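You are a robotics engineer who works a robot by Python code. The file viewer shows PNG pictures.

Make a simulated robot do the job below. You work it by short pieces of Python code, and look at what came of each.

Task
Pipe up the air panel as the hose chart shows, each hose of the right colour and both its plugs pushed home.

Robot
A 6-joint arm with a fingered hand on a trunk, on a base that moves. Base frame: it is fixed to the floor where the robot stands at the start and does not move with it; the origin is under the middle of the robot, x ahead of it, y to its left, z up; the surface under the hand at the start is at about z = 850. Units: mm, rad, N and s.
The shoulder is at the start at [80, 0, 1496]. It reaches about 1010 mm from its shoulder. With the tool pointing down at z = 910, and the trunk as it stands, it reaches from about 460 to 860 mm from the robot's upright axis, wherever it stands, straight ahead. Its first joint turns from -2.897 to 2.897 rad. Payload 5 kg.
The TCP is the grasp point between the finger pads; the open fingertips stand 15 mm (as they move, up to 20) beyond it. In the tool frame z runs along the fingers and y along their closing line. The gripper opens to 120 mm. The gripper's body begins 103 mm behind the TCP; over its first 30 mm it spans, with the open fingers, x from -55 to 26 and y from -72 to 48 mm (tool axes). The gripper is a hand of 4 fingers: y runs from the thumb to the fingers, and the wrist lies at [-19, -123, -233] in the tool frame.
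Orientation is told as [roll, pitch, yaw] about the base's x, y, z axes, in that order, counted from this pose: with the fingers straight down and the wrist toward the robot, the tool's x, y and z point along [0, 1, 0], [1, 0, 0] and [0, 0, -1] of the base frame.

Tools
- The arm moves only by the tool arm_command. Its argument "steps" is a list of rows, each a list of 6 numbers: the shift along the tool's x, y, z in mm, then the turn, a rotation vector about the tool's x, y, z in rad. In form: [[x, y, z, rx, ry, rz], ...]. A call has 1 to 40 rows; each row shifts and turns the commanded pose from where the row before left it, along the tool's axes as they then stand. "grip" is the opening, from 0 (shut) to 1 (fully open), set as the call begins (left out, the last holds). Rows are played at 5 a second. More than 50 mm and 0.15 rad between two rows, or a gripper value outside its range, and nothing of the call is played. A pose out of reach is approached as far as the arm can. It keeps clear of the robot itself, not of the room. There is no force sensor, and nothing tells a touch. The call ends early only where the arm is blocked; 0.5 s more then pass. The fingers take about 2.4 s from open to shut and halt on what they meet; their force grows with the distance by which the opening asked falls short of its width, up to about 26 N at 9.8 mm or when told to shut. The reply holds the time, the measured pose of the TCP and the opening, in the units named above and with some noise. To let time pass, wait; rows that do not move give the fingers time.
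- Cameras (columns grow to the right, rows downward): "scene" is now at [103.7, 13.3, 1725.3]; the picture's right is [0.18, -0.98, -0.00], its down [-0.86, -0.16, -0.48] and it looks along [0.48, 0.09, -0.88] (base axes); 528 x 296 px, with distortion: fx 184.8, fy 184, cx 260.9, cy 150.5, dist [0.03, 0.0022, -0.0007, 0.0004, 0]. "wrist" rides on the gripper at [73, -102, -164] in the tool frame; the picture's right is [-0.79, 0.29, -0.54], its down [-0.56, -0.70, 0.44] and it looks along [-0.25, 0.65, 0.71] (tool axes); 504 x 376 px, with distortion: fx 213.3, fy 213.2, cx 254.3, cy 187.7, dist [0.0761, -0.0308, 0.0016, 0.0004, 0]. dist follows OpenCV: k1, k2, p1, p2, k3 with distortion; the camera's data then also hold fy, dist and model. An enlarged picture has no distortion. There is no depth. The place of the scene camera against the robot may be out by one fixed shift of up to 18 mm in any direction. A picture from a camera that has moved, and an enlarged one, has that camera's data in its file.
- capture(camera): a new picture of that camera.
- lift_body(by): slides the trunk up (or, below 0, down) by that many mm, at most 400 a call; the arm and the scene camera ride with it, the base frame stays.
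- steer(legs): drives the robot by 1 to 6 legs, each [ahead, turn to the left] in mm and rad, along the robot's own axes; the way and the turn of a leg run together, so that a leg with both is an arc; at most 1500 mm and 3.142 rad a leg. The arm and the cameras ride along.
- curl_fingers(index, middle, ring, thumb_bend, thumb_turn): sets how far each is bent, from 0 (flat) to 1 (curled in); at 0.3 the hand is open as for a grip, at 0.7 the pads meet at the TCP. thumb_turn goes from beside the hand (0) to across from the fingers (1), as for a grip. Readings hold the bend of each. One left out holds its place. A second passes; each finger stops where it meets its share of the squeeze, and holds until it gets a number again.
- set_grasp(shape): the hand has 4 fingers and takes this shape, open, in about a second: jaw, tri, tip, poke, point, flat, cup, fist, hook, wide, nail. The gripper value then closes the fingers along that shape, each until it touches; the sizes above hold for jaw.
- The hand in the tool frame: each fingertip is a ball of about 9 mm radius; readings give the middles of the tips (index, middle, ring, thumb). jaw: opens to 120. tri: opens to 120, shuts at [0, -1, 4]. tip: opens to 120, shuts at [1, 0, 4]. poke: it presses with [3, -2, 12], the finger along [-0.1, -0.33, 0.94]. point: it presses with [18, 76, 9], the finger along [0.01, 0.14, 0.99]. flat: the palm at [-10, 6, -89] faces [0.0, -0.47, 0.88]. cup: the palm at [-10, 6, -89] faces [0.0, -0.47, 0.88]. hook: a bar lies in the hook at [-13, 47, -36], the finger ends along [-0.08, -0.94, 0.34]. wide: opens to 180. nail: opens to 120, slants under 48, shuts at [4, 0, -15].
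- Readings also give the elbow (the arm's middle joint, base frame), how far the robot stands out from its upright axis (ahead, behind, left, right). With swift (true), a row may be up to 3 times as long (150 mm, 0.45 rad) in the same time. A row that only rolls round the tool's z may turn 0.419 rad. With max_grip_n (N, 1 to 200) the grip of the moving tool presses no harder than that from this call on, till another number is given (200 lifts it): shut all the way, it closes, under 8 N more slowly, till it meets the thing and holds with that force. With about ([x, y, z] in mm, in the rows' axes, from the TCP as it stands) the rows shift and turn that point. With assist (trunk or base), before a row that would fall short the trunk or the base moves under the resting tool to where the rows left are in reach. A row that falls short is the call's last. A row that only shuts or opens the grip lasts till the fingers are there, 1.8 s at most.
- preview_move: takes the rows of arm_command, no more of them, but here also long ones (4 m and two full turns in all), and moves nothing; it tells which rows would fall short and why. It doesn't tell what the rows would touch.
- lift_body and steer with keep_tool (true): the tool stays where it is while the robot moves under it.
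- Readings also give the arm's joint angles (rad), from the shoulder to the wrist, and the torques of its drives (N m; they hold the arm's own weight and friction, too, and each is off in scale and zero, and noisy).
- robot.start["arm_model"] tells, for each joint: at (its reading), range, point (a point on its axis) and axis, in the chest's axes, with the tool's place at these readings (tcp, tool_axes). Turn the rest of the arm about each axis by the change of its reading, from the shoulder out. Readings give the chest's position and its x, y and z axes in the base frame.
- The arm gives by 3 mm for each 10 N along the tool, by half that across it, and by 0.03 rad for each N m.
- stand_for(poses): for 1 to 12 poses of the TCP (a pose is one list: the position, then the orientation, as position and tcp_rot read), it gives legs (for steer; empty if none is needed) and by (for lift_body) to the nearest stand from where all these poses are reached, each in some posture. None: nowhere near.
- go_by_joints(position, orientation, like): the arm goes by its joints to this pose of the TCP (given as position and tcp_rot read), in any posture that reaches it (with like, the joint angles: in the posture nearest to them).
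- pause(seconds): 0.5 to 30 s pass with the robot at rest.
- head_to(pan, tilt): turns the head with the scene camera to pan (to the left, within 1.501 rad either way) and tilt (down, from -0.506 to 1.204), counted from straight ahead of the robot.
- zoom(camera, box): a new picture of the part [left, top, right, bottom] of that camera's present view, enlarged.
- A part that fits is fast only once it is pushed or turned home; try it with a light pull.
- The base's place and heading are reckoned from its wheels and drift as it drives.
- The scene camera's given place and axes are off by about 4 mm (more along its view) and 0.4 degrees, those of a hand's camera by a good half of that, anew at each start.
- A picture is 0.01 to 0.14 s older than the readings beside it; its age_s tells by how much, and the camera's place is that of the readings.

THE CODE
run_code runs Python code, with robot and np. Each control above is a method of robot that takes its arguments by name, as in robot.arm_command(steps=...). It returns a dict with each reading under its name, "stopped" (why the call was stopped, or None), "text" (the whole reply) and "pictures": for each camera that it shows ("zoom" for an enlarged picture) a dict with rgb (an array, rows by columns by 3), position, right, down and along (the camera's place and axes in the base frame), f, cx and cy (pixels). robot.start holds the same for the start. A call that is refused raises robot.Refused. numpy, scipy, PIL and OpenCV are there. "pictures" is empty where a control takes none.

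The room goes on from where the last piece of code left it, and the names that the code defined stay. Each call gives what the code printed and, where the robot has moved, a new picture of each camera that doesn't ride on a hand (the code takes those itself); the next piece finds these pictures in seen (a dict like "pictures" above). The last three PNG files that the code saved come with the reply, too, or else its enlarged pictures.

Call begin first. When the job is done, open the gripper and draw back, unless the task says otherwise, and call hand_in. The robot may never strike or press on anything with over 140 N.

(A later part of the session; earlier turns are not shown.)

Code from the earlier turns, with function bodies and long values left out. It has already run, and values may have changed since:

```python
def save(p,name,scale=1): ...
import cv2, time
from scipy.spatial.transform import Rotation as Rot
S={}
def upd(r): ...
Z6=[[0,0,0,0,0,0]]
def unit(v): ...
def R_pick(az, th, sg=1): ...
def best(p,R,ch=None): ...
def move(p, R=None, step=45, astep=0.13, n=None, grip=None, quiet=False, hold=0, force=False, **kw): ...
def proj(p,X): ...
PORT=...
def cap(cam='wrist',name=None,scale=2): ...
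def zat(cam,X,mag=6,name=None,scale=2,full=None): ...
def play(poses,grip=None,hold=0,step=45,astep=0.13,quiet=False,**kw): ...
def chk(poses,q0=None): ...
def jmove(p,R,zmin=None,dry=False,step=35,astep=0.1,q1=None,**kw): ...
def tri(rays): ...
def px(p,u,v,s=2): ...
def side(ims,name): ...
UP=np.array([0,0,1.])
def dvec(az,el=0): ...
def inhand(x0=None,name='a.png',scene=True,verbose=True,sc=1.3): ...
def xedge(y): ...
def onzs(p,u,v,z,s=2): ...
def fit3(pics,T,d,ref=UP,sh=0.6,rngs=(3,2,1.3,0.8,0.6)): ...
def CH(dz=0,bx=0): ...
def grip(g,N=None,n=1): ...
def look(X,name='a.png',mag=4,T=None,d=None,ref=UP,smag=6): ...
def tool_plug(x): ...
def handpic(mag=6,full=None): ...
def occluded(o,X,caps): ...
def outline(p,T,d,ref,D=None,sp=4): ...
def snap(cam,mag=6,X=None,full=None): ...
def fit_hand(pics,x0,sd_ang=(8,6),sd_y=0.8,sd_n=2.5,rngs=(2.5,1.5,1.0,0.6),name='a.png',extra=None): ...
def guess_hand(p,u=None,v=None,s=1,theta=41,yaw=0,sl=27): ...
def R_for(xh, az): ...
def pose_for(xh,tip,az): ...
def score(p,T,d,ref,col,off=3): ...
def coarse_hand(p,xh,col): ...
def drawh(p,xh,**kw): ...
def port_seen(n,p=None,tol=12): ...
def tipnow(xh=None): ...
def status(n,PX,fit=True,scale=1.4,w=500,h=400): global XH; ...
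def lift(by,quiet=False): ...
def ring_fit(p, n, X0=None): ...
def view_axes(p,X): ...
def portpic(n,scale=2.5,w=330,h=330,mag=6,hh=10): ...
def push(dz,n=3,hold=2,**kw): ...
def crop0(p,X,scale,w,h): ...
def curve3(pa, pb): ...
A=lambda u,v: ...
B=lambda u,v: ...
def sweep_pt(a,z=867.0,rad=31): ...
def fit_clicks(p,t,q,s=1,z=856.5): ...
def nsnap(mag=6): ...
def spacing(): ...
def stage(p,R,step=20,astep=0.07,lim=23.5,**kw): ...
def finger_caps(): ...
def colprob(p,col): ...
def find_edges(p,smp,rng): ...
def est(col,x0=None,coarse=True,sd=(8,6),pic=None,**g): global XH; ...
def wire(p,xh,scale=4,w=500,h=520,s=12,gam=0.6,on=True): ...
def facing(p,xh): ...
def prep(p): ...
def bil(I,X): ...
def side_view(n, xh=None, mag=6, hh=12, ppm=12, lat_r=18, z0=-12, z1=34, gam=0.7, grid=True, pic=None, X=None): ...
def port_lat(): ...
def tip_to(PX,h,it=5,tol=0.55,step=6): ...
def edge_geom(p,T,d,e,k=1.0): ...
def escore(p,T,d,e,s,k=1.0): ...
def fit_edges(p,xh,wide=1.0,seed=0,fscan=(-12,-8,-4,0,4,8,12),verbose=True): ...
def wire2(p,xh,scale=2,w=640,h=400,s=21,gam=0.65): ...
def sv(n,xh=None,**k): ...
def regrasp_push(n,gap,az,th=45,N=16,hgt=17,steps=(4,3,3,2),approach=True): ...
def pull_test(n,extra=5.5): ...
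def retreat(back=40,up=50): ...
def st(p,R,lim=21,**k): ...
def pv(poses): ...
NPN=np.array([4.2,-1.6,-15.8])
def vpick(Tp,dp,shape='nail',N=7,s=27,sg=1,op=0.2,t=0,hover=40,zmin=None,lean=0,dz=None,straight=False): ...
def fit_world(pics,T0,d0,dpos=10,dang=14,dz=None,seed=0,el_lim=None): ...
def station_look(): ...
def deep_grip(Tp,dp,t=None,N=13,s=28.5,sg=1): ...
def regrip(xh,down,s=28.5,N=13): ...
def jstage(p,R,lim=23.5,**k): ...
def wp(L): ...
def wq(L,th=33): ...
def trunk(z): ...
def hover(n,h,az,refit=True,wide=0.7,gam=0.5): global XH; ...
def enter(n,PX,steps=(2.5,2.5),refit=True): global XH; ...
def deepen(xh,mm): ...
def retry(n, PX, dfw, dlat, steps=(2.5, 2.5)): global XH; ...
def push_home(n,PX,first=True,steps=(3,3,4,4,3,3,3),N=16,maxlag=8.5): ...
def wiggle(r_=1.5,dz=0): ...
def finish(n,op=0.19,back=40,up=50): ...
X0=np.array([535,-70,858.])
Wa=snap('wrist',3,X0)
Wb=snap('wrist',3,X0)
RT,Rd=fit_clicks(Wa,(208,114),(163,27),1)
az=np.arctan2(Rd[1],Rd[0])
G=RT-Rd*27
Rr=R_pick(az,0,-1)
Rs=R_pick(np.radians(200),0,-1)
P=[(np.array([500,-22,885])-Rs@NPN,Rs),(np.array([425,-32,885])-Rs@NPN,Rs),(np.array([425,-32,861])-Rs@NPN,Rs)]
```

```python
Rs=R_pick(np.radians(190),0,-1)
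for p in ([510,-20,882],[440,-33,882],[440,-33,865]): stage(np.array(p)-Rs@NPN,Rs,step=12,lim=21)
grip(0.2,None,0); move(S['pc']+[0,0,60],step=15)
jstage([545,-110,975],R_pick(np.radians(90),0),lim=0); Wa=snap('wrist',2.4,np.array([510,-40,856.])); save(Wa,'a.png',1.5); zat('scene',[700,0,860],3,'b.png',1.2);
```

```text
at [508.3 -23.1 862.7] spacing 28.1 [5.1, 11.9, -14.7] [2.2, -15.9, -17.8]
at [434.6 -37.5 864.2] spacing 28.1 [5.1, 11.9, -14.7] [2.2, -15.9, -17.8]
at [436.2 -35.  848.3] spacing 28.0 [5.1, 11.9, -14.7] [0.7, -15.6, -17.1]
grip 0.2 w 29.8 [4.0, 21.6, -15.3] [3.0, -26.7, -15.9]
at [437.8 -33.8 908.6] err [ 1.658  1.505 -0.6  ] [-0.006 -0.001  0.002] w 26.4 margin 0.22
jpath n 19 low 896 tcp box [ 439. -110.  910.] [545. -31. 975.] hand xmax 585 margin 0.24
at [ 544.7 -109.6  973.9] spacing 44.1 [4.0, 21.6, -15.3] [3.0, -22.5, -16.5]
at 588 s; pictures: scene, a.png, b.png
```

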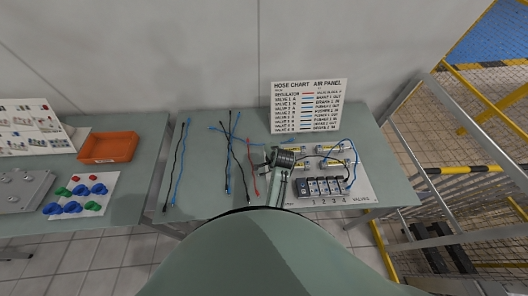

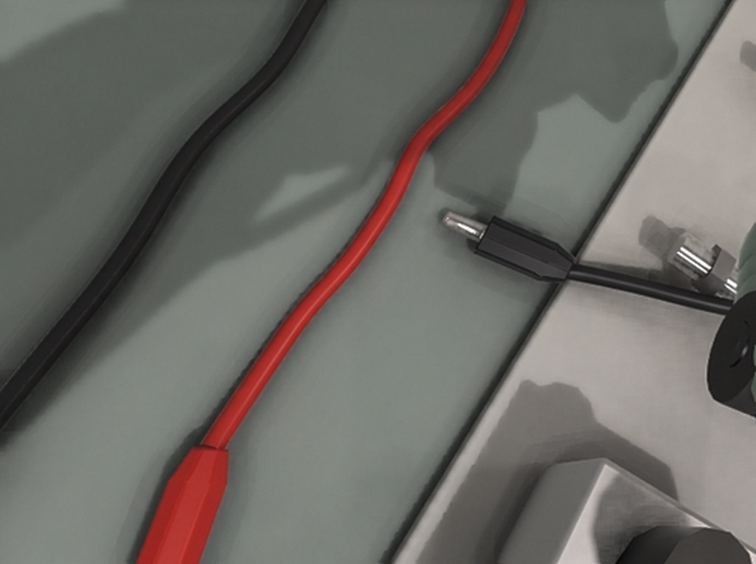

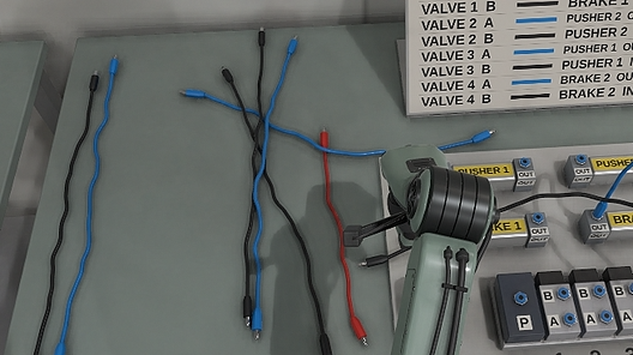

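```python
ex=unit(np.r_[(PORT['p1in']-PORT['b1in'])[:2]+(PORT['p2in']-PORT['b2in'])[:2],0]); ey=np.cross(UP,ex); print(ex)
def pc_(X): X=np.atleast_2d(X)-[PORT['P'][0],PORT['P'][1],0]; return np.c_[X@ex,X@ey,X[:,2]]
PP={n:pc_(PORT[n])[0] for n in PORT}
BOX={'table':([-110,-560,0],[750,700,850]),'panel':([-100,-385,0],[290,170,853]),'valves':([-57,-227,0],[50,28,909]),
     'reg':([PP['reg'][0]-42,PP['reg'][1]-29,0],[PP['reg'][0]+62,PP['reg'][1]+29,909]),'knob':([PP['reg'][0]+30,PP['reg'][1]-13,0],[PP['reg'][0]+56,PP['reg'][1]+13,936]),
     'chart':([365,-330,0],[600,125,1200])}
for a,b in (('p1in','p1out'),('b1in','b1out'),('p2in','p2out'),('b2in','b2out')):
    x=PP[a][0]-8; ya,yb=PP[a][1],PP[b][1]; s=np.sign(ya-yb)
    BOX[a[:2]]=([x-19,min(ya,yb)-15,0],[x+19,max(ya,yb)+15,901]); BOX[a[:2]+'rod']=([x-8,min(ya,ya+s*70),872],[x+8,max(ya,ya+s*70),891])
DONE={'b2out','A4','B4'}
HN=np.array([[4,12,-15,9],[6,35,-13,10],[9,50,-35,11],[3,-16,-17,9],[3,-40,-15,10.5],[3,-54,-52,13.5]],float)
HT=np.array([[2,14,4,9],[4,32,-11,10],[8,46,-36,11],[0,-15,3,9],[0,-28,-21,11],[0,-45,-57,13.5]],float)
HC=np.array([[-42,35,-42,9],[-15,35,-35,9],[-14,10,-34,9],[-38,10,-42,9],[-48,40,-80,12],[15,37,-80,12],[8,-52,-110,21],[-40,-20,-120,20],[-10,-45,-155,35],[-42,-70,-160,20],[75,-106,-172,22],[30,-118,-205,10],[-19,-123,-233,45],[-19,-165,-289,55]],float)
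def clear(p,R,shape=None,skip=()):
    H=np.vstack([HN if (shape or S['r']['shape'])=='nail' else HT,HC]); C=pc_(p+H[:,:3]@R.T); out=[]
    for n,(lo,hi) in BOX.items():
        if n in skip: continue
        lo=np.array(lo,float)+np.zeros((len(C),3)); 
        if n=='chart': lo[:,0]+=np.maximum(C[:,2]-850,0)*0.2
        dd=np.linalg.norm(np.maximum(np.maximum(lo-C,C-hi),0),axis=1)-H[:,3]; k=dd.argmin(); out.append((dd[k],n,int(k)))
    for n in PORT:
        if n in skip: continue
        top=PP[n][2]+(32 if n in DONE else 0); dd=np.hypot(np.maximum(np.linalg.norm(C[:,:2]-PP[n][:2],axis=1)-7.5,0),np.maximum(C[:,2]-top,0))-H[:,3]; k=dd.argmin(); out.append((dd[k],'port '+n,int(k)))
    out.sort(); return [(round(float(a),1),b,c) for a,b,c in out[:3]]
def clear_path(poses,skip=(),n=3):
    p0,Ra=S['pc'],S['Rc']; w=(999,)
    for p,R in poses:
        rv=Rot.from_matrix(Ra.T@R).as_rotvec(); m=int(max(1,np.linalg.norm(p-p0)/12,np.linalg.norm(rv)/0.06))
        for i in range(1,m+1): w=min(w,clear(p0+(p-p0)*i/m,Ra@Rot.from_rotvec(rv*i/m).as_matrix(),skip=skip)[0])
        p0,Ra=np.array(p,float),R
    return w
def jstage(p,R,lim=0,need=8,**k):
    poses=jmove(p,R,dry=True,step=25,astep=0.08,**k); c=clear_path(poses); print('clearance',c)
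    if c[0]<need: raise RuntimeError('too near')
    if not pv(poses): raise RuntimeError('reach')
    r=play(poses,step=30,astep=0.1,quiet=True); print('at',S['p'],'spacing %.1f'%spacing())
    if spacing()<lim: raise RuntimeError('grip slipping')
KT,Kd=fit_clicks(Wa,(445,217),(572,268),1.5); az=np.arctan2(Kd[1],Kd[0])
for t in (0,-6,-12):
    R=R_pick(az,np.radians(t)); print(t,clear(KT-Kd*26+[0,0,2.5]-R@NPN,R,skip=('table',)))
```

```text
[ 0.998 -0.068  0.   ]
len 47.0 tip [538.243 -47.942 856.499] az 96.1 moved 0.5
0 [(-4.3, 'b1rod', 9), (4.4, 'panel', 4), (21.7, 'reg', 5)]
-6 [(-1.4, 'b1rod', 9), (4.4, 'panel', 4), (25.3, 'reg', 5)]
-12 [(2.2, 'b1rod', 9), (4.4, 'panel', 4), (29.0, 'reg', 5)]
at 588 s; pictures: none, as the robot has not moved
```

```python
R=R_pick(az,np.radians(-12)); move([537,-65,950],R,step=20)
vpick(KT,Kd,t=-12,s=25,straight=True,op=0.19,N=8)
def at_pinch(X,R): 
    ft=np.array(S['r']['fingertips']); return np.array(X,float)-R@((ft[0]+ft[3])/2),R
P=[at_pinch([535,-60,930],R_pick(az,0)),at_pinch([520,-45,975],R_pick(np.radians(80),np.radians(33)))]; print(clear_path(P),pv(P))
for p,R in P: stage(p,R,step=15)
H2=nsnap(); XH=fit_edges(H2,guess_hand(H2,theta=5,sl=25),wide=1.6)
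side([wire2(H2,XH,1.5,500,380,gam=0.5),zat('scene',[480,-250,950],3)['rgb']],'a.png')
```

```text
at [539.  -64.4 950.1] err [2.  0.6 0.1] [-0.009 -0.001 -0.006] w 26.4 margin 0.58
grip 0.19 w 23.6 [3.8, 20.3, -15.3] [2.9, -20.5, -16.1]
servo left [-0.623  0.018  1.318] [ 0.006 -0.001  0.003] its 2
down [ 0.023 -0.518  1.182] lag 1.9 tips z [859.641 860.66 ]
grip 0 w 9.0 [5.8, 11.3, -16.0] [2.9, -15.7, -17.1]
spacing 27.2
lifted, spacing 29.4
(25.6, 'b1rod', 9) True
at [538.3 -62.5 910.8] spacing 29.4 [5.4, 12.8, -15.2] [3.0, -16.5, -16.3]
at [524.4 -39.3 957.1] spacing 30.0 [5.4, 12.8, -15.2] [1.3, -16.9, -15.8]
tip [24.6  6.6  2.4] th,yaw,roll [27.7 17.1  9.5] facing -14.5 s 28.5 off [-2.9  0.3  5.2] k 0.2 | alt 38.5@-14.5 34.4@-10.2 34.0@-10.7 33.7@-6.0 33.1@0.9 32.7@-4.8
at 605 s; pictures: scene, a.png
```

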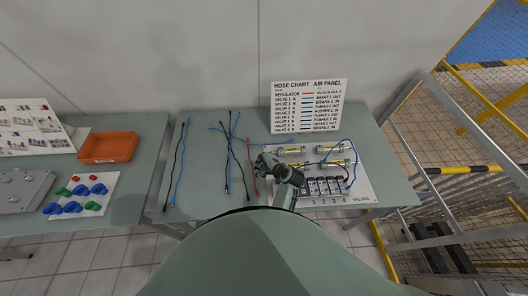

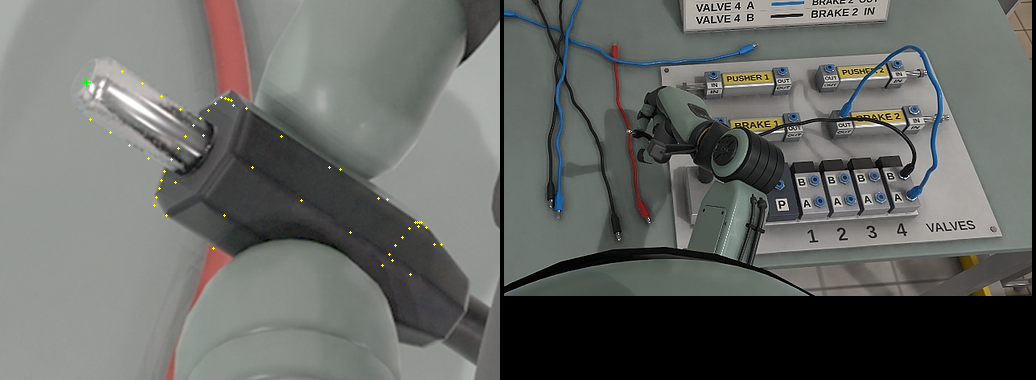

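```python
ims=[]
for y in (-15,5,18):
    stage(*at_pinch([522,y,975],S['Rc']),step=6,hold=3); ims.append(cv2.resize((255*(nsnap()['rgb']/255.)**0.6).astype(np.uint8),None,fx=0.66,fy=0.66))
    print(np.hypot(522-421,y-19+468))
side(ims,'a.png'); zat('scene',[480,-250,950],3,'b.png',1.2);
```

```text
at [526.1  -8.8 957.1] spacing 30.0 [5.4, 12.8, -15.2] [1.3, -16.9, -15.8]
445.5973518772301
at [525.3  10.  957.3] spacing 30.0 [5.4, 12.8, -15.2] [1.3, -16.9, -15.8]
465.09891421073
at [525.6  22.8 958.4] spacing 30.0 [5.4, 12.8, -15.2] [1.3, -16.9, -15.8]
477.7970280359642
at 609 s; pictures: scene, a.png, b.png
```

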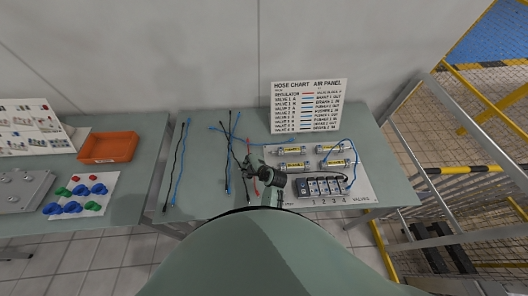

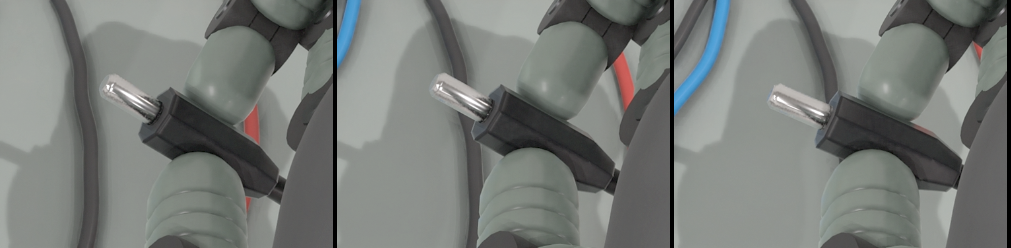

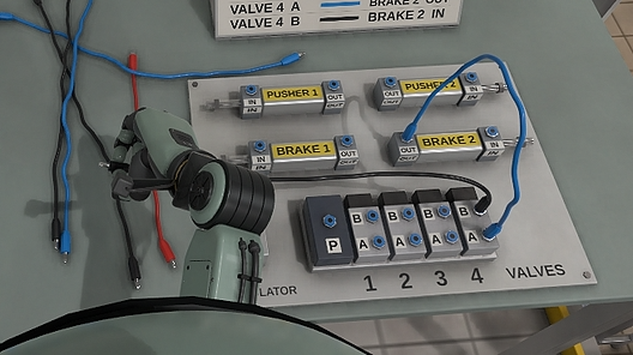

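```python
upd(robot.arm_command(steps=Z6*2,grip=0.0,max_grip_n=5))
ims=[]
for t in (42,52):
    p,R=at_pinch([522,17,970],R_pick(np.radians(78),np.radians(t))); print(clear(p,R)); stage(p,R,step=6,astep=0.04,hold=4); ims.append((255*(nsnap()['rgb']/255.)**0.6).astype(np.uint8))
side(ims,'a.png')
```

```text
[(76.3, 'knob', 13), (91.0, 'b1rod', 10), (93.6, 'reg', 10)]
at [526.3  22.6 952.1] spacing 29.6 [5.4, 12.8, -15.2] [4.2, -16.8, -16.1]
[(57.1, 'knob', 13), (74.3, 'reg', 13), (77.9, 'b1rod', 10)]
at [527.1  25.3 954.7] spacing 29.6 [5.4, 12.8, -15.2] [4.2, -16.8, -16.1]
at 614 s; pictures: scene, a.png
```

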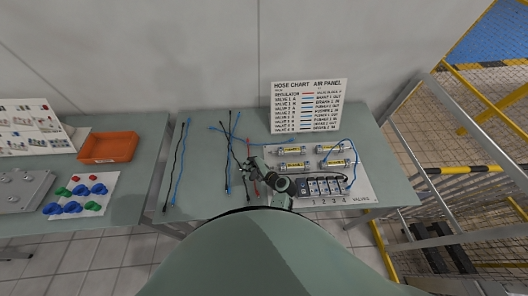

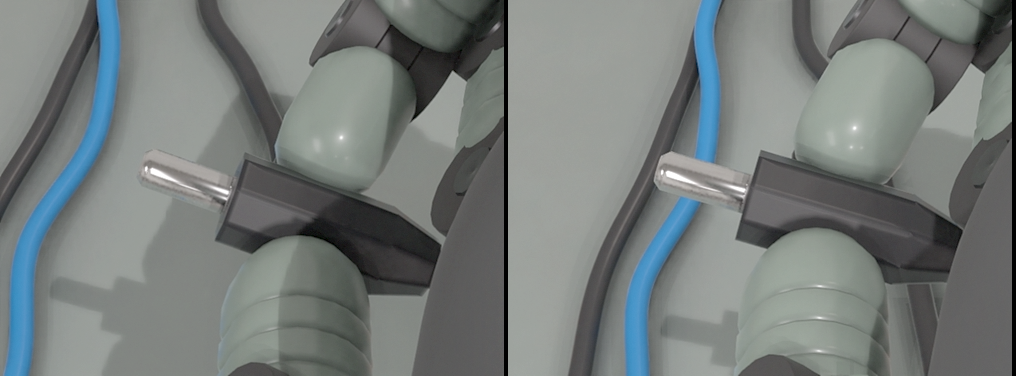

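```python
stage(*at_pinch([522,17,970],R_pick(np.radians(78),np.radians(62))),step=6,astep=0.04,hold=4)
upd(robot.arm_command(steps=Z6*3,grip=0.0,max_grip_n=10))
stage(*at_pinch([530,-50,985],R_pick(np.radians(78),np.radians(35))),step=15)
H2=nsnap(); XH=fit_edges(H2,guess_hand(H2,theta=30,sl=26),wide=1.2)
side([wire2(H2,XH,1.8,560,380,gam=0.5)],'a.png')
```

```text
at [526.8  27.1 956.4] spacing 29.6 [5.4, 12.8, -15.2] [4.2, -16.8, -16.1]
at [534.9 -44.4 966.8] spacing 29.6 [5.4, 12.8, -15.2] [2.7, -16.6, -16.5]
tip [25.3 -3.3 -1.6] th,yaw,roll [28.9 -3.2  6.3] facing -4.6 s 25.5 off [-1.1  0.   1.9] k -2.1 | alt 50.4@-4.7 48.2@4.2 47.9@3.7 47.7@-1.8 46.7@-8.5 46.6@-8.3
at 618 s; pictures: scene, a.png
```

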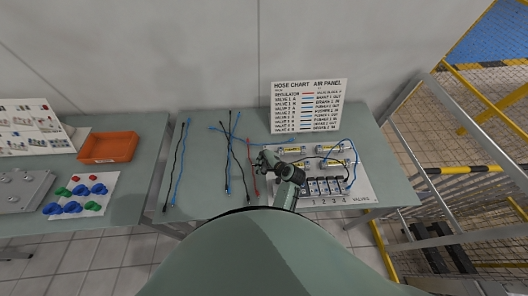

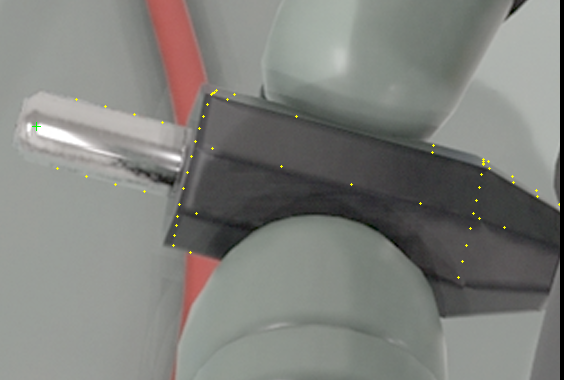

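```python
_eg=edge_geom
def edge_geom(p,T,d,e,k=1.0):
    X,Tn,W,sl=_eg(p,T,d,e,k); o=p['position']; v=unit(o-T); sd=unit(np.cross(d,v)); E=T+d*(0.25+2.1*abs(d@v))
    a=proj(p,np.array([E+sd*t for t in (-1.5,-.5,.5,1.5)])); tn=unit(a[3]-a[0]); L=np.linalg.norm(a[1]-a[0])
    return np.vstack([X,a]),np.vstack([Tn,np.tile(tn,(4,1))]),np.r_[W,np.full(4,3.0*L)],np.r_[sl,np.zeros(4,bool)]
x=fit_edges(H2,XH)
stage(*at_pinch([522,5,970],R_pick(np.radians(78),np.radians(48))),step=12)
upd(robot.arm_command(steps=Z6*2,grip=0.0,max_grip_n=5))
stage(*at_pinch([522,23,965],S['Rc']),step=4,hold=6)
upd(robot.arm_command(steps=Z6*3,grip=0.0,max_grip_n=10))
stage(*at_pinch([530,-50,985],R_pick(np.radians(78),np.radians(35))),step=15)
H2=nsnap(); XH=fit_edges(H2,guess_hand(H2,theta=28,sl=26),wide=1.2)
side([wire2(H2,XH,1.8,560,380,gam=0.5)],'a.png')
```

```text
tip [27.6 -5.4 -4.4] th,yaw,roll [20.9 -7.7  4.8] facing 4.2 s 26.3 off [-0.8 -0.   2.1] k -0.8 | alt 58.0@4.2 54.6@0.6 54.3@6.9 52.2@-7.6 51.9@9.5 51.9@-2.8
at [527.7  15.  952.6] spacing 29.6 [5.4, 12.8, -15.2] [2.7, -16.6, -16.5]
at [527.1  32.6 949. ] spacing 29.6 [5.4, 12.8, -15.2] [2.7, -16.6, -16.5]
at [533.8 -44.4 968.3] spacing 28.7 [5.4, 12.8, -15.2] [3.1, -15.8, -16.4]
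tip [25.3 -3.6 -2.5] th,yaw,roll [26.7 -4.9  4.9] facing -2.3 s 24.8 off [-1.1 -0.   2.1] k 0.4 | alt 51.9@-2.3 51.7@-1.7 51.6@-1.3 51.4@-1.3 48.8@4.7 48.7@4.7
at 626 s; pictures: scene, a.png
```

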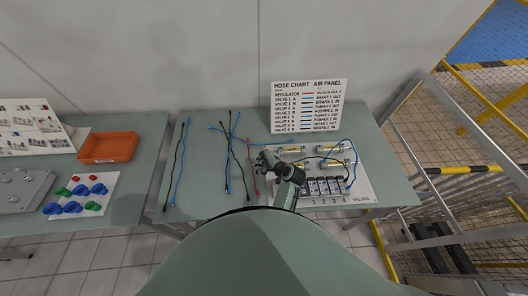

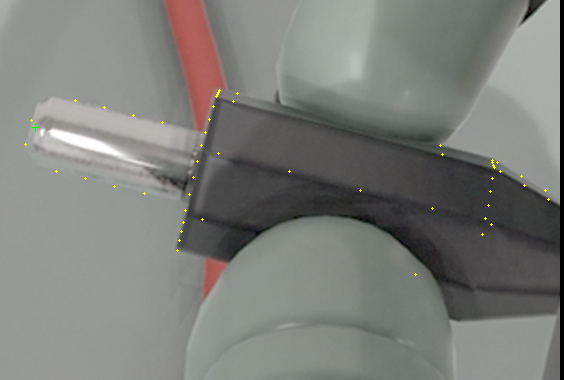

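```python
tgt='b2in'; AZ=np.radians(-106)
def ins_pose(tip,az,extra=0):
    # plug vertical, then the hand pitched up by 'extra' degrees about the tip
    p,R=pose_for(XH,tip,az); Q=Rot.from_rotvec(-R[:,1]*np.radians(-extra)).as_matrix() if extra else np.eye(3)
    R2=Q@R
    if extra and R2[2,2]>R[2,2]: R2=Q.T@R
    return np.array(tip)-R2@XH[:3],R2
for e in (0,8): print(e,clear(*ins_pose(PORT[tgt]+[0,0,-9],AZ,e),skip=(tgt,)))
P=[at_pinch([530,-90,1010],R_pick(np.radians(82),np.radians(-10))),ins_pose([520,-190,985],np.radians(-95),8),ins_pose([495,-330,975],np.radians(-98),8)]
print(clear_path(P),pv(P),chk(P)[0])
for p,R in P: stage(p,R,step=20)
side([nsnap()['rgb'],zat('scene',[480,-430,1000],3)['rgb']],'a.png'); cap('wrist','b.png',1.3);
```

```text
0 [(-6.4, 'valves', 16), (10.6, 'b2', 4), (22.2, 'port b2out', 14)]
8 [(10.9, 'b2', 4), (13.8, 'valves', 16), (22.6, 'b2rod', 3)]
(62.6, 'knob', 4) True 0.473005148600643
at [532.7 -96.8 993.6] spacing 28.7 [5.4, 12.8, -15.2] [3.1, -15.8, -16.4]
at [ 521.9 -205.5 1002. ] spacing 28.7 [5.4, 12.8, -15.2] [3.1, -15.8, -16.4]
at [ 496.1 -344.8  995.2] spacing 27.6 [5.0, 11.4, -13.9] [1.5, -15.9, -16.3]
at 634 s; pictures: scene, a.png, b.png
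```

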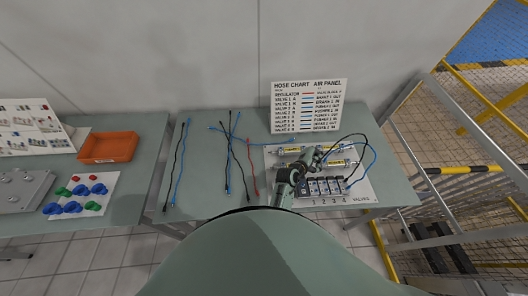

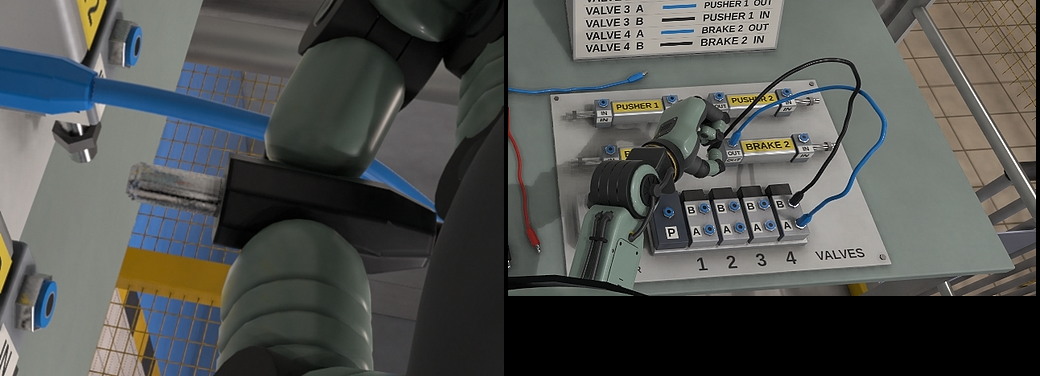

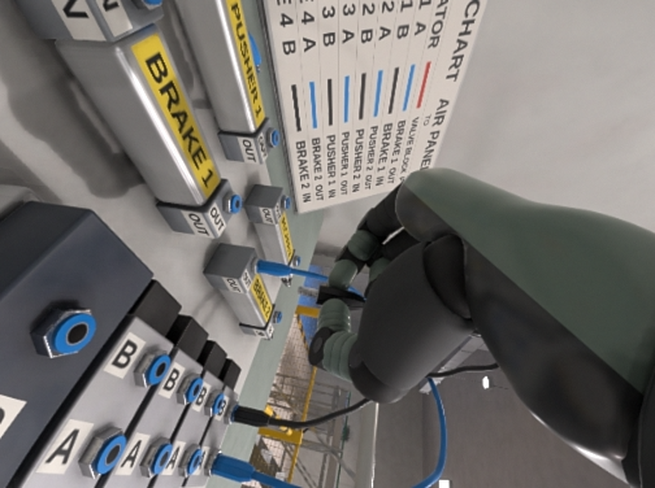

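```python
P=[ins_pose([492,-440,960],np.radians(-100),8),ins_pose([520,-510,950],np.radians(-104),8),ins_pose(PORT[tgt]+[0,0,25],AZ,8)]
print(clear_path(P),pv(P),chk(P)[0])
for p,R in P: stage(p,R,step=14)
H2=nsnap(); XH=fit_edges(H2,XH,wide=1.2); print(tipnow()[0]-PORT[tgt],tipnow()[1])
side([wire2(H2,XH,1.5,500,380,gam=0.5),zat('scene',[480,-500,1000],3)['rgb']],'a.png'); cap('wrist','b.png',1.3);
```

```text
(38.0, 'port B4', 4) True 0.8092699713765272
at [ 490.6 -455.1  978. ] spacing 28.3 [5.0, 11.4, -13.9] [1.5, -16.6, -16.3]
at [ 518.3 -525.8  968.9] spacing 28.3 [5.0, 11.4, -13.9] [3.5, -16.6, -17.4]
at [ 537.3 -554.4  950.8] spacing 28.3 [5.0, 11.4, -13.9] [3.5, -16.6, -17.4]
tip [28.1 -5.9 -6.9] th,yaw,roll [19.5 -7.4  4.9] facing 5.0 s 25.6 off [-0.1 -0.   0.3] k -2.2 | alt 64.1@4.8 64.0@4.7 64.0@4.8 64.0@4.8 53.6@8.8 47.9@-0.6
[-1.228  6.452 25.039] [ 0.023  0.263 -0.964]
at 640 s; pictures: scene, a.png, b.png
```

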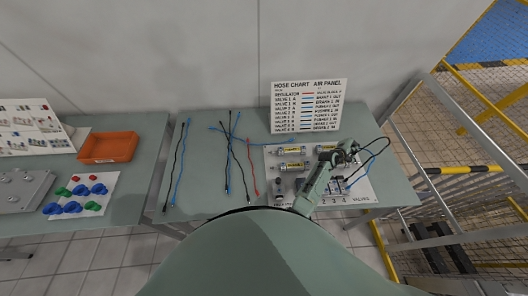

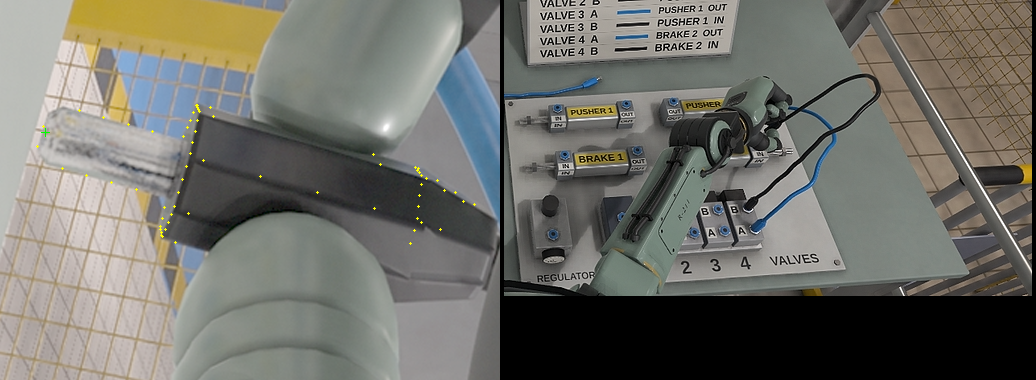

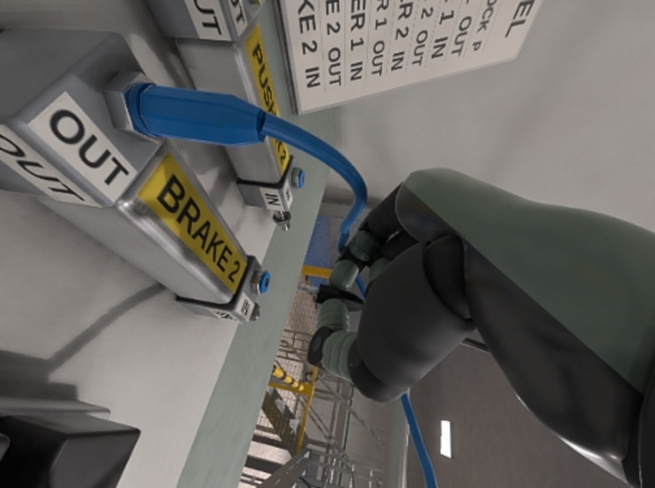

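```python
print(BOX)
H=nsnap(); a=side_view('b2in',XH,z1=60,z0=-8,ppm=7,lat_r=25); w=cap('wrist')
side([a,wire2(H,XH,1.8,560,400,gam=0.5)],'a.png'); save(w,'b.png',2)
```

```text
{'table': ([-110, -560, 0], [750, 700, 850]), 'panel': ([-100, -385, 0], [290, 170, 853]), 'valves': ([-57, -227, 0], [50, 28, 909]), 'reg': ([np.float64(-62.79295729139237), np.float64(88.55250926441393), 0], [np.float64(41.20704270860763), np.float64(146.5525092644139), 909]), 'knob': ([np.float64(9.207042708607634), np.float64(104.55250926441393), 0], [np.float64(35.20704270860763), np.float64(130.5525092644139), 936]), 'chart': ([365, -330, 0], [600, 125, 1200]), 'p1': ([np.float64(199.49941955102636), np.float64(-67.04065890873267), 0], [np.float64(237.49941955102636), np.float64(92.56494723927014), 901]), 'p1rod': ([np.float64(210.49941955102636), np.float64(77.56494723927014), 872], [np.float64(226.49941955102636), np.float64(147.56494723927014), 891]), 'b1': ([np.float64(99.73023152182648), np.float64(-66.9637436646113), 0], [np.float64(137.73023152182648), np.float64(92.64879814239538), 901]), 'b1rod': ([np.float64(110.73023152182648), np.float64(77.64879814239538), 872], [np.float64(126.73023152182648), np.float64(147.64879814239538), 891]), 'p2': ([np.float64(199.74842273014218), np.float64(-287.0634870553504), 0], [np.float64(237.74842273014218), np.float64(-126.99726797720962), 901]), 'p2rod': ([np.float64(210.74842273014218), np.float64(-342.0634870553504), 872], [np.float64(226.74842273014218), np.float64(-272.0634870553504), 891]), 'b2': ([np.float64(99.81810897898532), np.float64(-287.1473379584756), 0], [np.float64(137.81810897898532), np.float64(-126.87588000803112), 901]), 'b2rod': ([np.float64(110.81810897898532), np.float64(-342.1473379584756), 872], [np.float64(126.81810897898532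), np.float64(-272.1473379584756), 891])}
at 640 s; pictures: a.png, b.png
```

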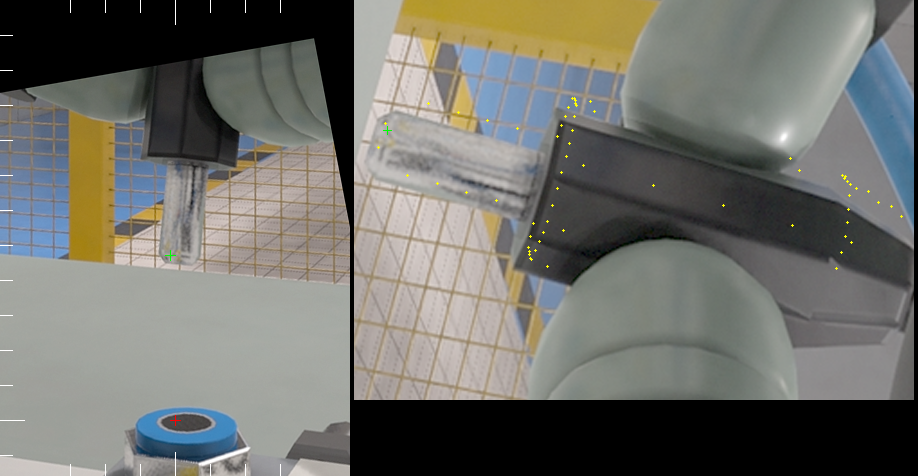

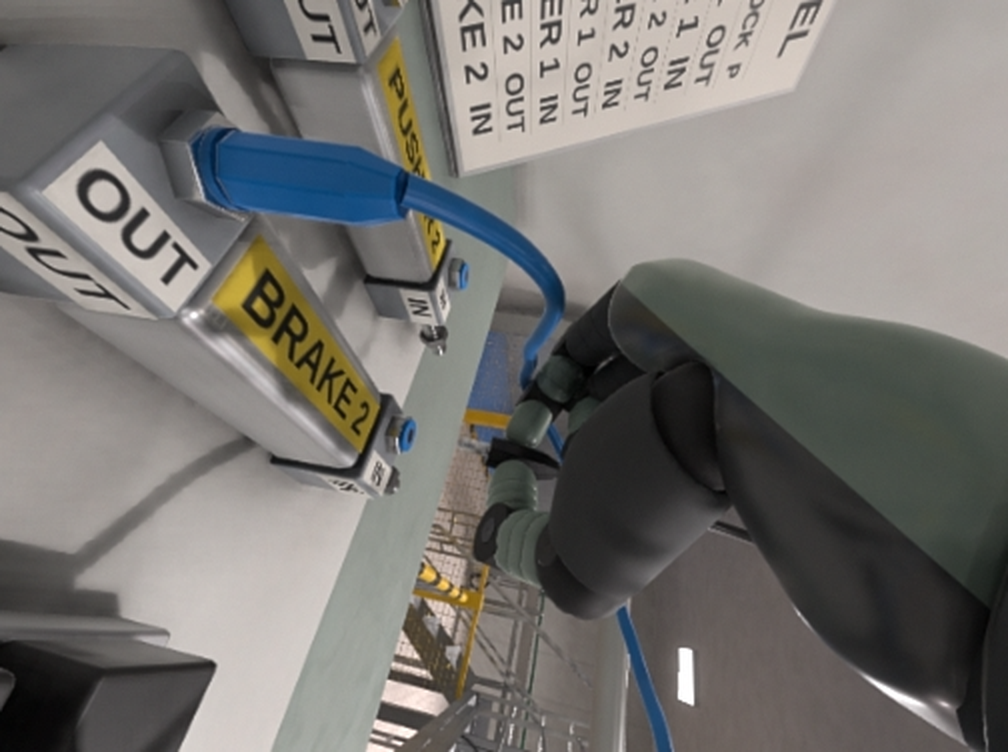

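```python
H=nsnap(); X1=fit_edges(H,XH,wide=0.7); print(X1[:3],np.degrees(X1[3:]))
a=side_view('b2in',X1,z1=45,z0=-8,ppm=8,lat_r=20); PX=port_lat(); print(tipnow(X1)[0]-PX,tipnow(X1)[1])
sc=zat('scene',PORT['b2in']+[0,0,30],5)
side([a,wire2(H,X1,1.8,560,400,gam=0.5)],'a.png'); save(sc,'b.png',2)
XH=X1
for az in (-100,-104,-108,-112):
    for ex in (0,6,10,14):
        p,R=ins_pose(PORT['b2in']+[0,0,-3],np.radians(az),ex); print(az,ex,clear(p,R,skip=('b2in',)))
print(AZ)
```

```text
tip [28.1 -6.3 -5. ] th,yaw,roll [19.1 -7.5  4.6] facing 5.5 s 26.3 off [-0.8 -0.2  2.2] k -2.2 | alt 60.5@5.5 60.3@5.5 60.3@5.5 52.7@1.9 52.7@1.7 50.5@8.8
[28.123 -6.267 -4.954] [19.051 -7.504  4.566]
ring ends -5.5 8.6 width 14.1 centre 1.56 z-range (np.float64(-4.5), np.float64(0.2)) elev 19.6
[-0.396  5.433 23.917] [ 0.024  0.271 -0.962]
Traceback (most recent call last):
  File "code149", line 8, in <module>
    p,R=ins_pose(PORT['b2in']+[0,0,-3],np.radians(az),ex); print(az,ex,clear(p,R,skip=('b2in',)))
                                                                       ~~~~~^^^^^^^^^^^^^^^^^^^^
  File "code137", line 16, in clear
    H=np.vstack([HN if (shape or S['r']['shape'])=='nail' else HT,HC]); C=pc_(p+H[:,:3]@R.T); out=[]
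                                                                          ~~~^^^^^^^^^^^^^^^
  File "code137", line 3, in pc_
    def pc_(X): X=np.atleast_2d(X)-[PORT['P'][0],PORT['P'][1],0]; return np.c_[X@ex,X@ey,X[:,2]]
                                                                               ~^~~
ValueError: matmul: Input operand 1 does not have enough dimensions (has 0, gufunc core with signature (n?,k),(k,m?)->(n?,m?) requires 1)
at 640 s; pictures: a.png, b.png
```

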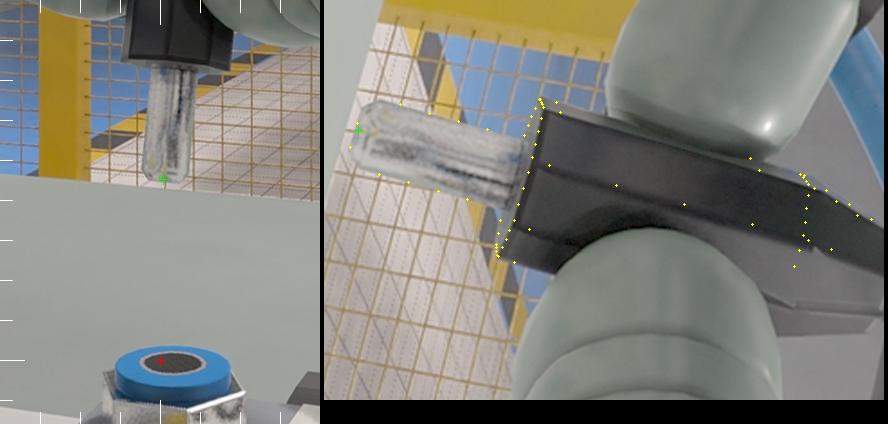

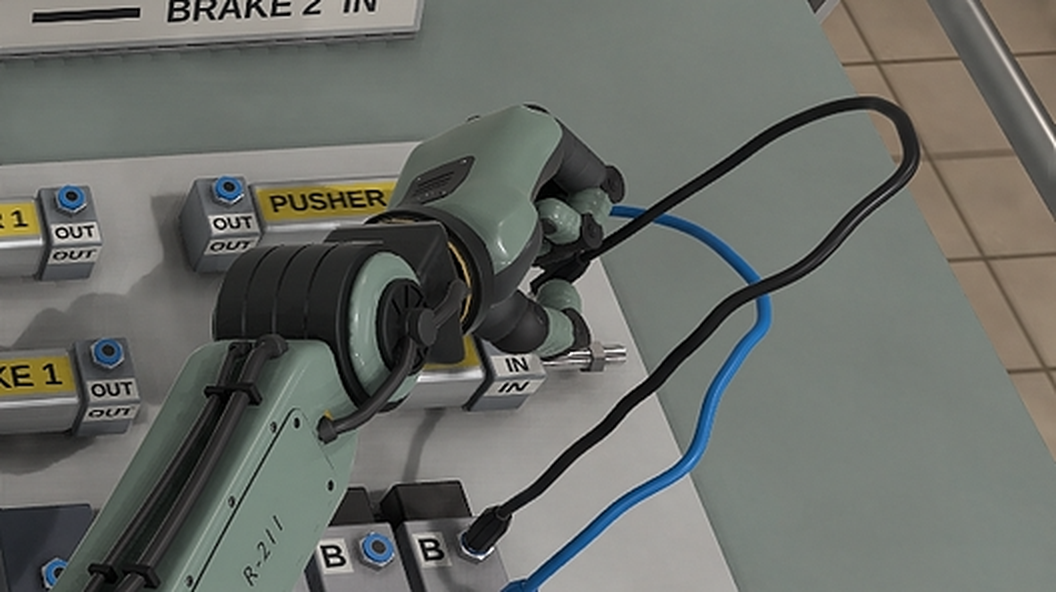

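```python
print(ey); ex=np.array([ey[1],-ey[0],0.]); print(ex, pc_(PORT['B4']), PP['B4'], pc_(PORT['p1in']),PP['p1in'])
for az_ in (-100,-104,-108,-112):
    for e_ in (0,6,10,14):
        p_,R_=ins_pose(PORT['b2in']+[0,0,-3],np.radians(az_),e_); print(az_,e_,clear(p_,R_,skip=('b2in',)))
print(AZ)
```

```text
[ 0.068  0.998 -0.   ]
[ 0.998 -0.068  0.   ] [[   2.846 -209.739  914.319]] [   2.846 -209.739  914.319] [[226.499  77.565 906.974]] [226.499  77.565 906.974]
-100 0 [(-22.0, 'valves', 16), (15.8, 'b2', 4), (17.2, 'port b2out', 14)]
-100 6 [(-12.9, 'valves', 16), (14.9, 'port B2', 16), (15.9, 'b2', 4)]
-100 10 [(-1.1, 'valves', 16), (15.4, 'port B2', 16), (15.8, 'b2', 4)]
-100 14 [(10.5, 'valves', 16), (15.6, 'b2', 4), (19.2, 'port B2', 16)]
-104 0 [(-13.5, 'valves', 16), (12.9, 'port b2out', 14), (15.7, 'b2', 4)]
-104 6 [(-11.2, 'valves', 16), (15.8, 'b2', 4), (26.0, 'port b2out', 14)]
-104 10 [(-0.7, 'valves', 16), (15.8, 'b2', 4), (28.4, 'port B2', 16)]
-104 14 [(10.5, 'valves', 16), (15.6, 'b2', 4), (29.2, 'b2rod', 3)]
-108 0 [(-0.2, 'valves', 16), (8.7, 'b1', 16), (10.2, 'port b2out', 14)]
-108 6 [(-0.9, 'valves', 16), (15.7, 'b2', 4), (15.9, 'b1', 16)]
-108 10 [(4.9, 'valves', 16), (15.7, 'b2', 4), (24.6, 'b1', 16)]
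-108 14 [(13.6, 'valves', 16), (15.6, 'b2', 4), (29.2, 'b2rod', 3)]
-112 0 [(-4.8, 'b1', 16), (7.3, 'port b2out', 12), (13.4, 'valves', 16)]
-112 6 [(4.5, 'b1', 16), (11.8, 'valves', 16), (15.5, 'b2', 4)]
-112 10 [(14.8, 'valves', 16), (15.0, 'b1', 16), (15.5, 'b2', 4)]
-112 14 [(15.4, 'b2', 4), (20.8, 'valves', 16), (26.4, 'b1', 16)]
-1.8500490071139892
at 640 s; pictures: none, as the robot has not moved
```

```python
AZ=np.radians(-111); tgt='b2in'
p_,R_=ins_pose(PORT[tgt]+[0,0,12],AZ,8.5); print(clear(p_,R_,skip=(tgt,)), clear_path([(p_,R_)],skip=(tgt,)))
stage(p_+(S['pc']-S['p'])*0.8,R_,step=6,astep=0.04,hold=1)
H=nsnap(); XH=fit_edges(H,XH,wide=0.6)
a_=side_view(tgt,XH,z1=34,z0=-8,ppm=10,lat_r=16); PX=port_lat(); print('tip rel',tipnow()[0]-PX,'dir',tipnow()[1])
side([a_,wire2(H,XH,1.8,560,400,gam=0.5)],'a.png')
```

```text
[(20.0, 'valves', 16), (24.9, 'b1', 16), (30.0, 'b2', 4)] (20.0, 'valves', 16)
at [ 537.2 -556.5  941.6] spacing 28.3 [5.0, 11.4, -13.9] [3.5, -16.6, -17.4]
tip [30.9 -6.1 -6.2] th,yaw,roll [19.9 -7.1 -0.3] facing 4.4 s 28.5 off [ 0.1  0.  -0.2] k -2.4 | alt 73.3@4.5 73.2@4.3 72.2@4.1 70.2@2.5 69.4@1.9 64.2@-4.4
ring ends -6.5 7.1 width 13.6 centre 0.30 z-range (np.float64(-4.4), np.float64(-1.2)) elev 9.1
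tip rel [ 1.608  1.869 10.338] dir [ 0.054  0.121 -0.991]
at 642 s; pictures: scene, a.png
```

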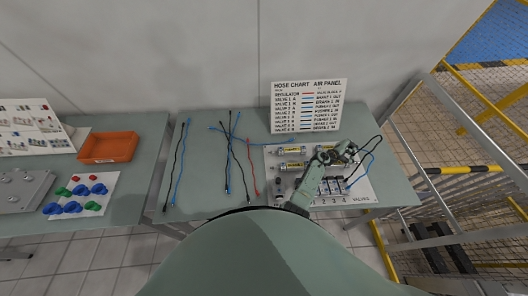

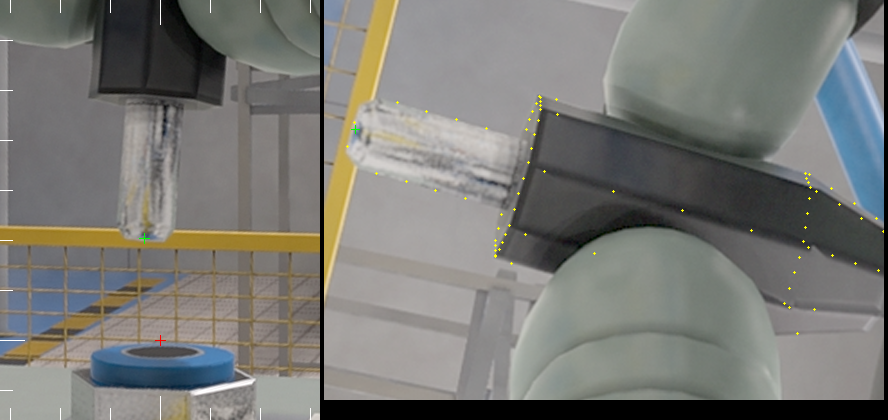

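```python
XH=deepen(XH,1.5)
PX=enter(tgt,PX,steps=(2.0,2.0),refit=False)
```

```text
tip rel [ 0.371 -0.298  2.968] dir [ 0.054  0.121 -0.991] its 2
p [ 536.  -557.8  931.9] lag [ 0.076 -0.159 -0.748] [5.0, 11.4, -13.9] [3.5, -16.6, -17.4] tq 21.19 10.36 
   tip [ 0.671 -0.898  0.468]
p [ 534.9 -557.7  929.7] lag [-1.024 -0.059 -0.948] [5.0, 11.4, -13.9] [3.5, -16.6, -17.4] tq 21.73 9.86 
   tip [-0.429 -0.798 -1.732]
at 646 s; pictures: scene, a.png
```

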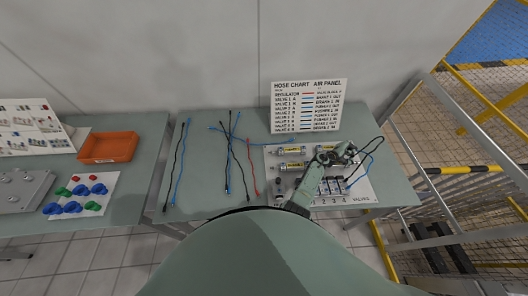

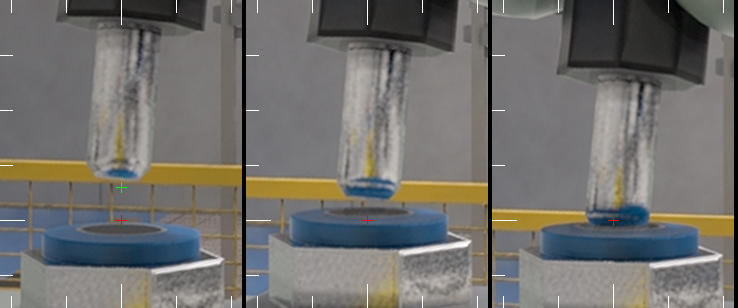

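```python
ims=[]
for dz in (2,2):
    push(dz,n=2,hold=1); print('   tip',tipnow()[0]-PX); ims.append(sv(tgt,None,ppm=14))
side(ims,'a.png')
```

```text
p [ 536.1 -556.8  927.5] lag [ 0.176  0.841 -1.148] [5.0, 11.4, -13.9] [2.0, -16.0, -16.3] tq 20.97 9.83 
   tip [ 0.821  0.189 -3.86 ]
p [ 536.1 -557.1  927.6] lag [0.176 0.541 0.952] [5.0, 11.4, -13.9] [1.7, -14.9, -16.6] tq 18.52 8.34 
   tip [ 0.855 -0.177 -3.801]
at 648 s; pictures: scene, a.png
```

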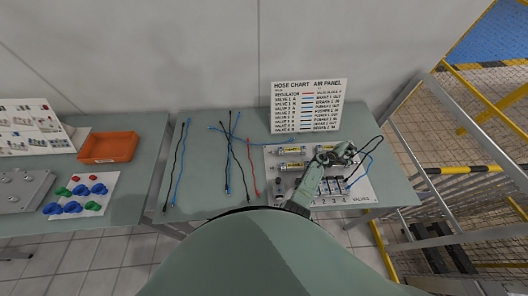

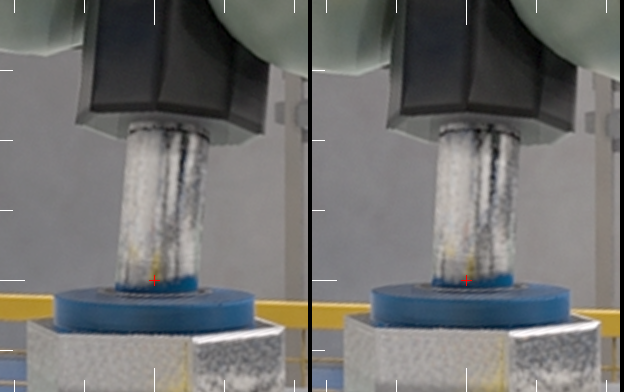

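```python
h_=dvec(AZ); ims=[]
move(S['pc']-h_*3.0+[0,0,0.5],step=2,hold=1,quiet=True); print(S['p'],S['p']-S['pc'],S['r']['fingertips'][0],S['r']['fingertips'][3]); ims.append(sv(tgt,None,ppm=11,z1=26))
for dz in (2,2):
    push(dz,n=2,hold=1); ims.append(sv(tgt,None,ppm=11,z1=26))
side(ims,'a.png')
```

```text
[ 538.  -556.9  927.6] [ 1.001 -2.059  0.452] [5.6, 11.5, -13.6] [1.7, -14.9, -16.6]
p [ 537.8 -556.5  927.3] lag [ 0.801 -1.659  2.152] [5.6, 11.5, -13.6] [1.7, -14.9, -16.6] tq 17.93 7.68 
p [ 538.2 -555.5  926.7] lag [ 1.201 -0.659  3.552] [5.6, 11.5, -13.6] [1.7, -14.9, -16.6] tq 16.3 6.65
at 651 s; pictures: scene, a.png
```

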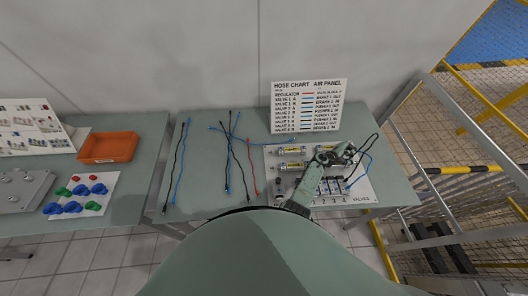

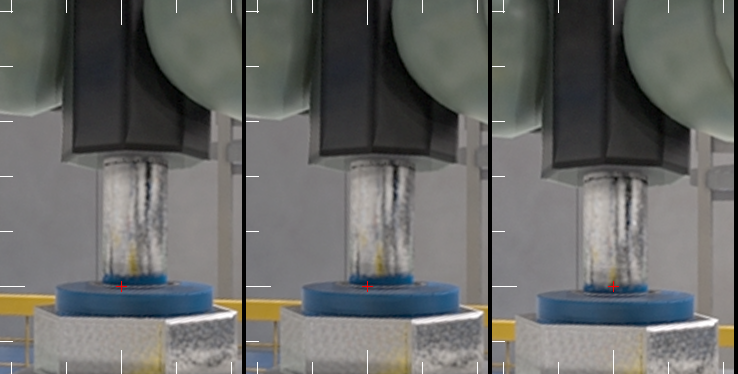

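```python
ims=[]
move(S['pc']-h_*2.0,step=2,hold=1,quiet=True); print(S['p'],S['p']-S['pc'],S['r']['fingertips'][0],S['r']['fingertips'][3]); ims.append(sv(tgt,None,ppm=11,z1=26))
wiggle(1.2,0); ims.append(sv(tgt,None,ppm=11,z1=26))
side(ims,'a.png'); print(clear(S['p'],S['R'],skip=(tgt,)))
```

```text
[ 538.7 -555.5  926.5] [ 0.984 -2.526  3.352] [5.6, 11.5, -13.6] [0.7, -14.7, -16.1]
p [ 538.2 -555.8  926. ] lag [ 0.484 -2.826  2.852] [5.6, 11.5, -13.6] [0.7, -14.7, -16.1] tq 16.14 6.27 
[(11.0, 'b1', 16), (12.0, 'valves', 16), (14.6, 'b2', 4)]
at 654 s; pictures: scene, a.png
```

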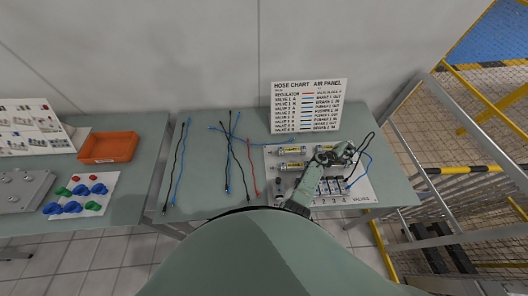

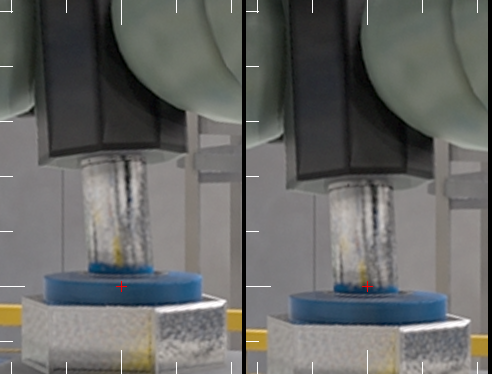

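```python
H=nsnap(); X1=fit_edges(H,XH,wide=0.7); print(tipnow(X1)[0]-PX,tipnow(X1)[1], 'cam',H['position']-PX, S['sv']['lat'],S['sv']['fw'])
side([sv(tgt,None,ppm=12,z1=34,lat_r=16),wire2(H,X1,1.8,560,400,gam=0.5)],'a.png')
```

```text
tip [27.  -6.1 -2.8] th,yaw,roll [28.9 -9.6  1.5] facing -1.3 s 27.1 off [ 0.5 -0.  -0.8] k -2.8 | alt 67.6@-1.3 66.9@-2.6 64.9@4.6 63.5@-2.8 63.1@-5.5 59.4@6.5
[ 0.78  -1.853 -3.343] [-0.037 -0.009 -0.999] cam [-30.691 189.303  14.552] [-0.987 -0.162  0.   ] [ 0.162 -0.987  0.   ]
at 654 s; pictures: a.png
```

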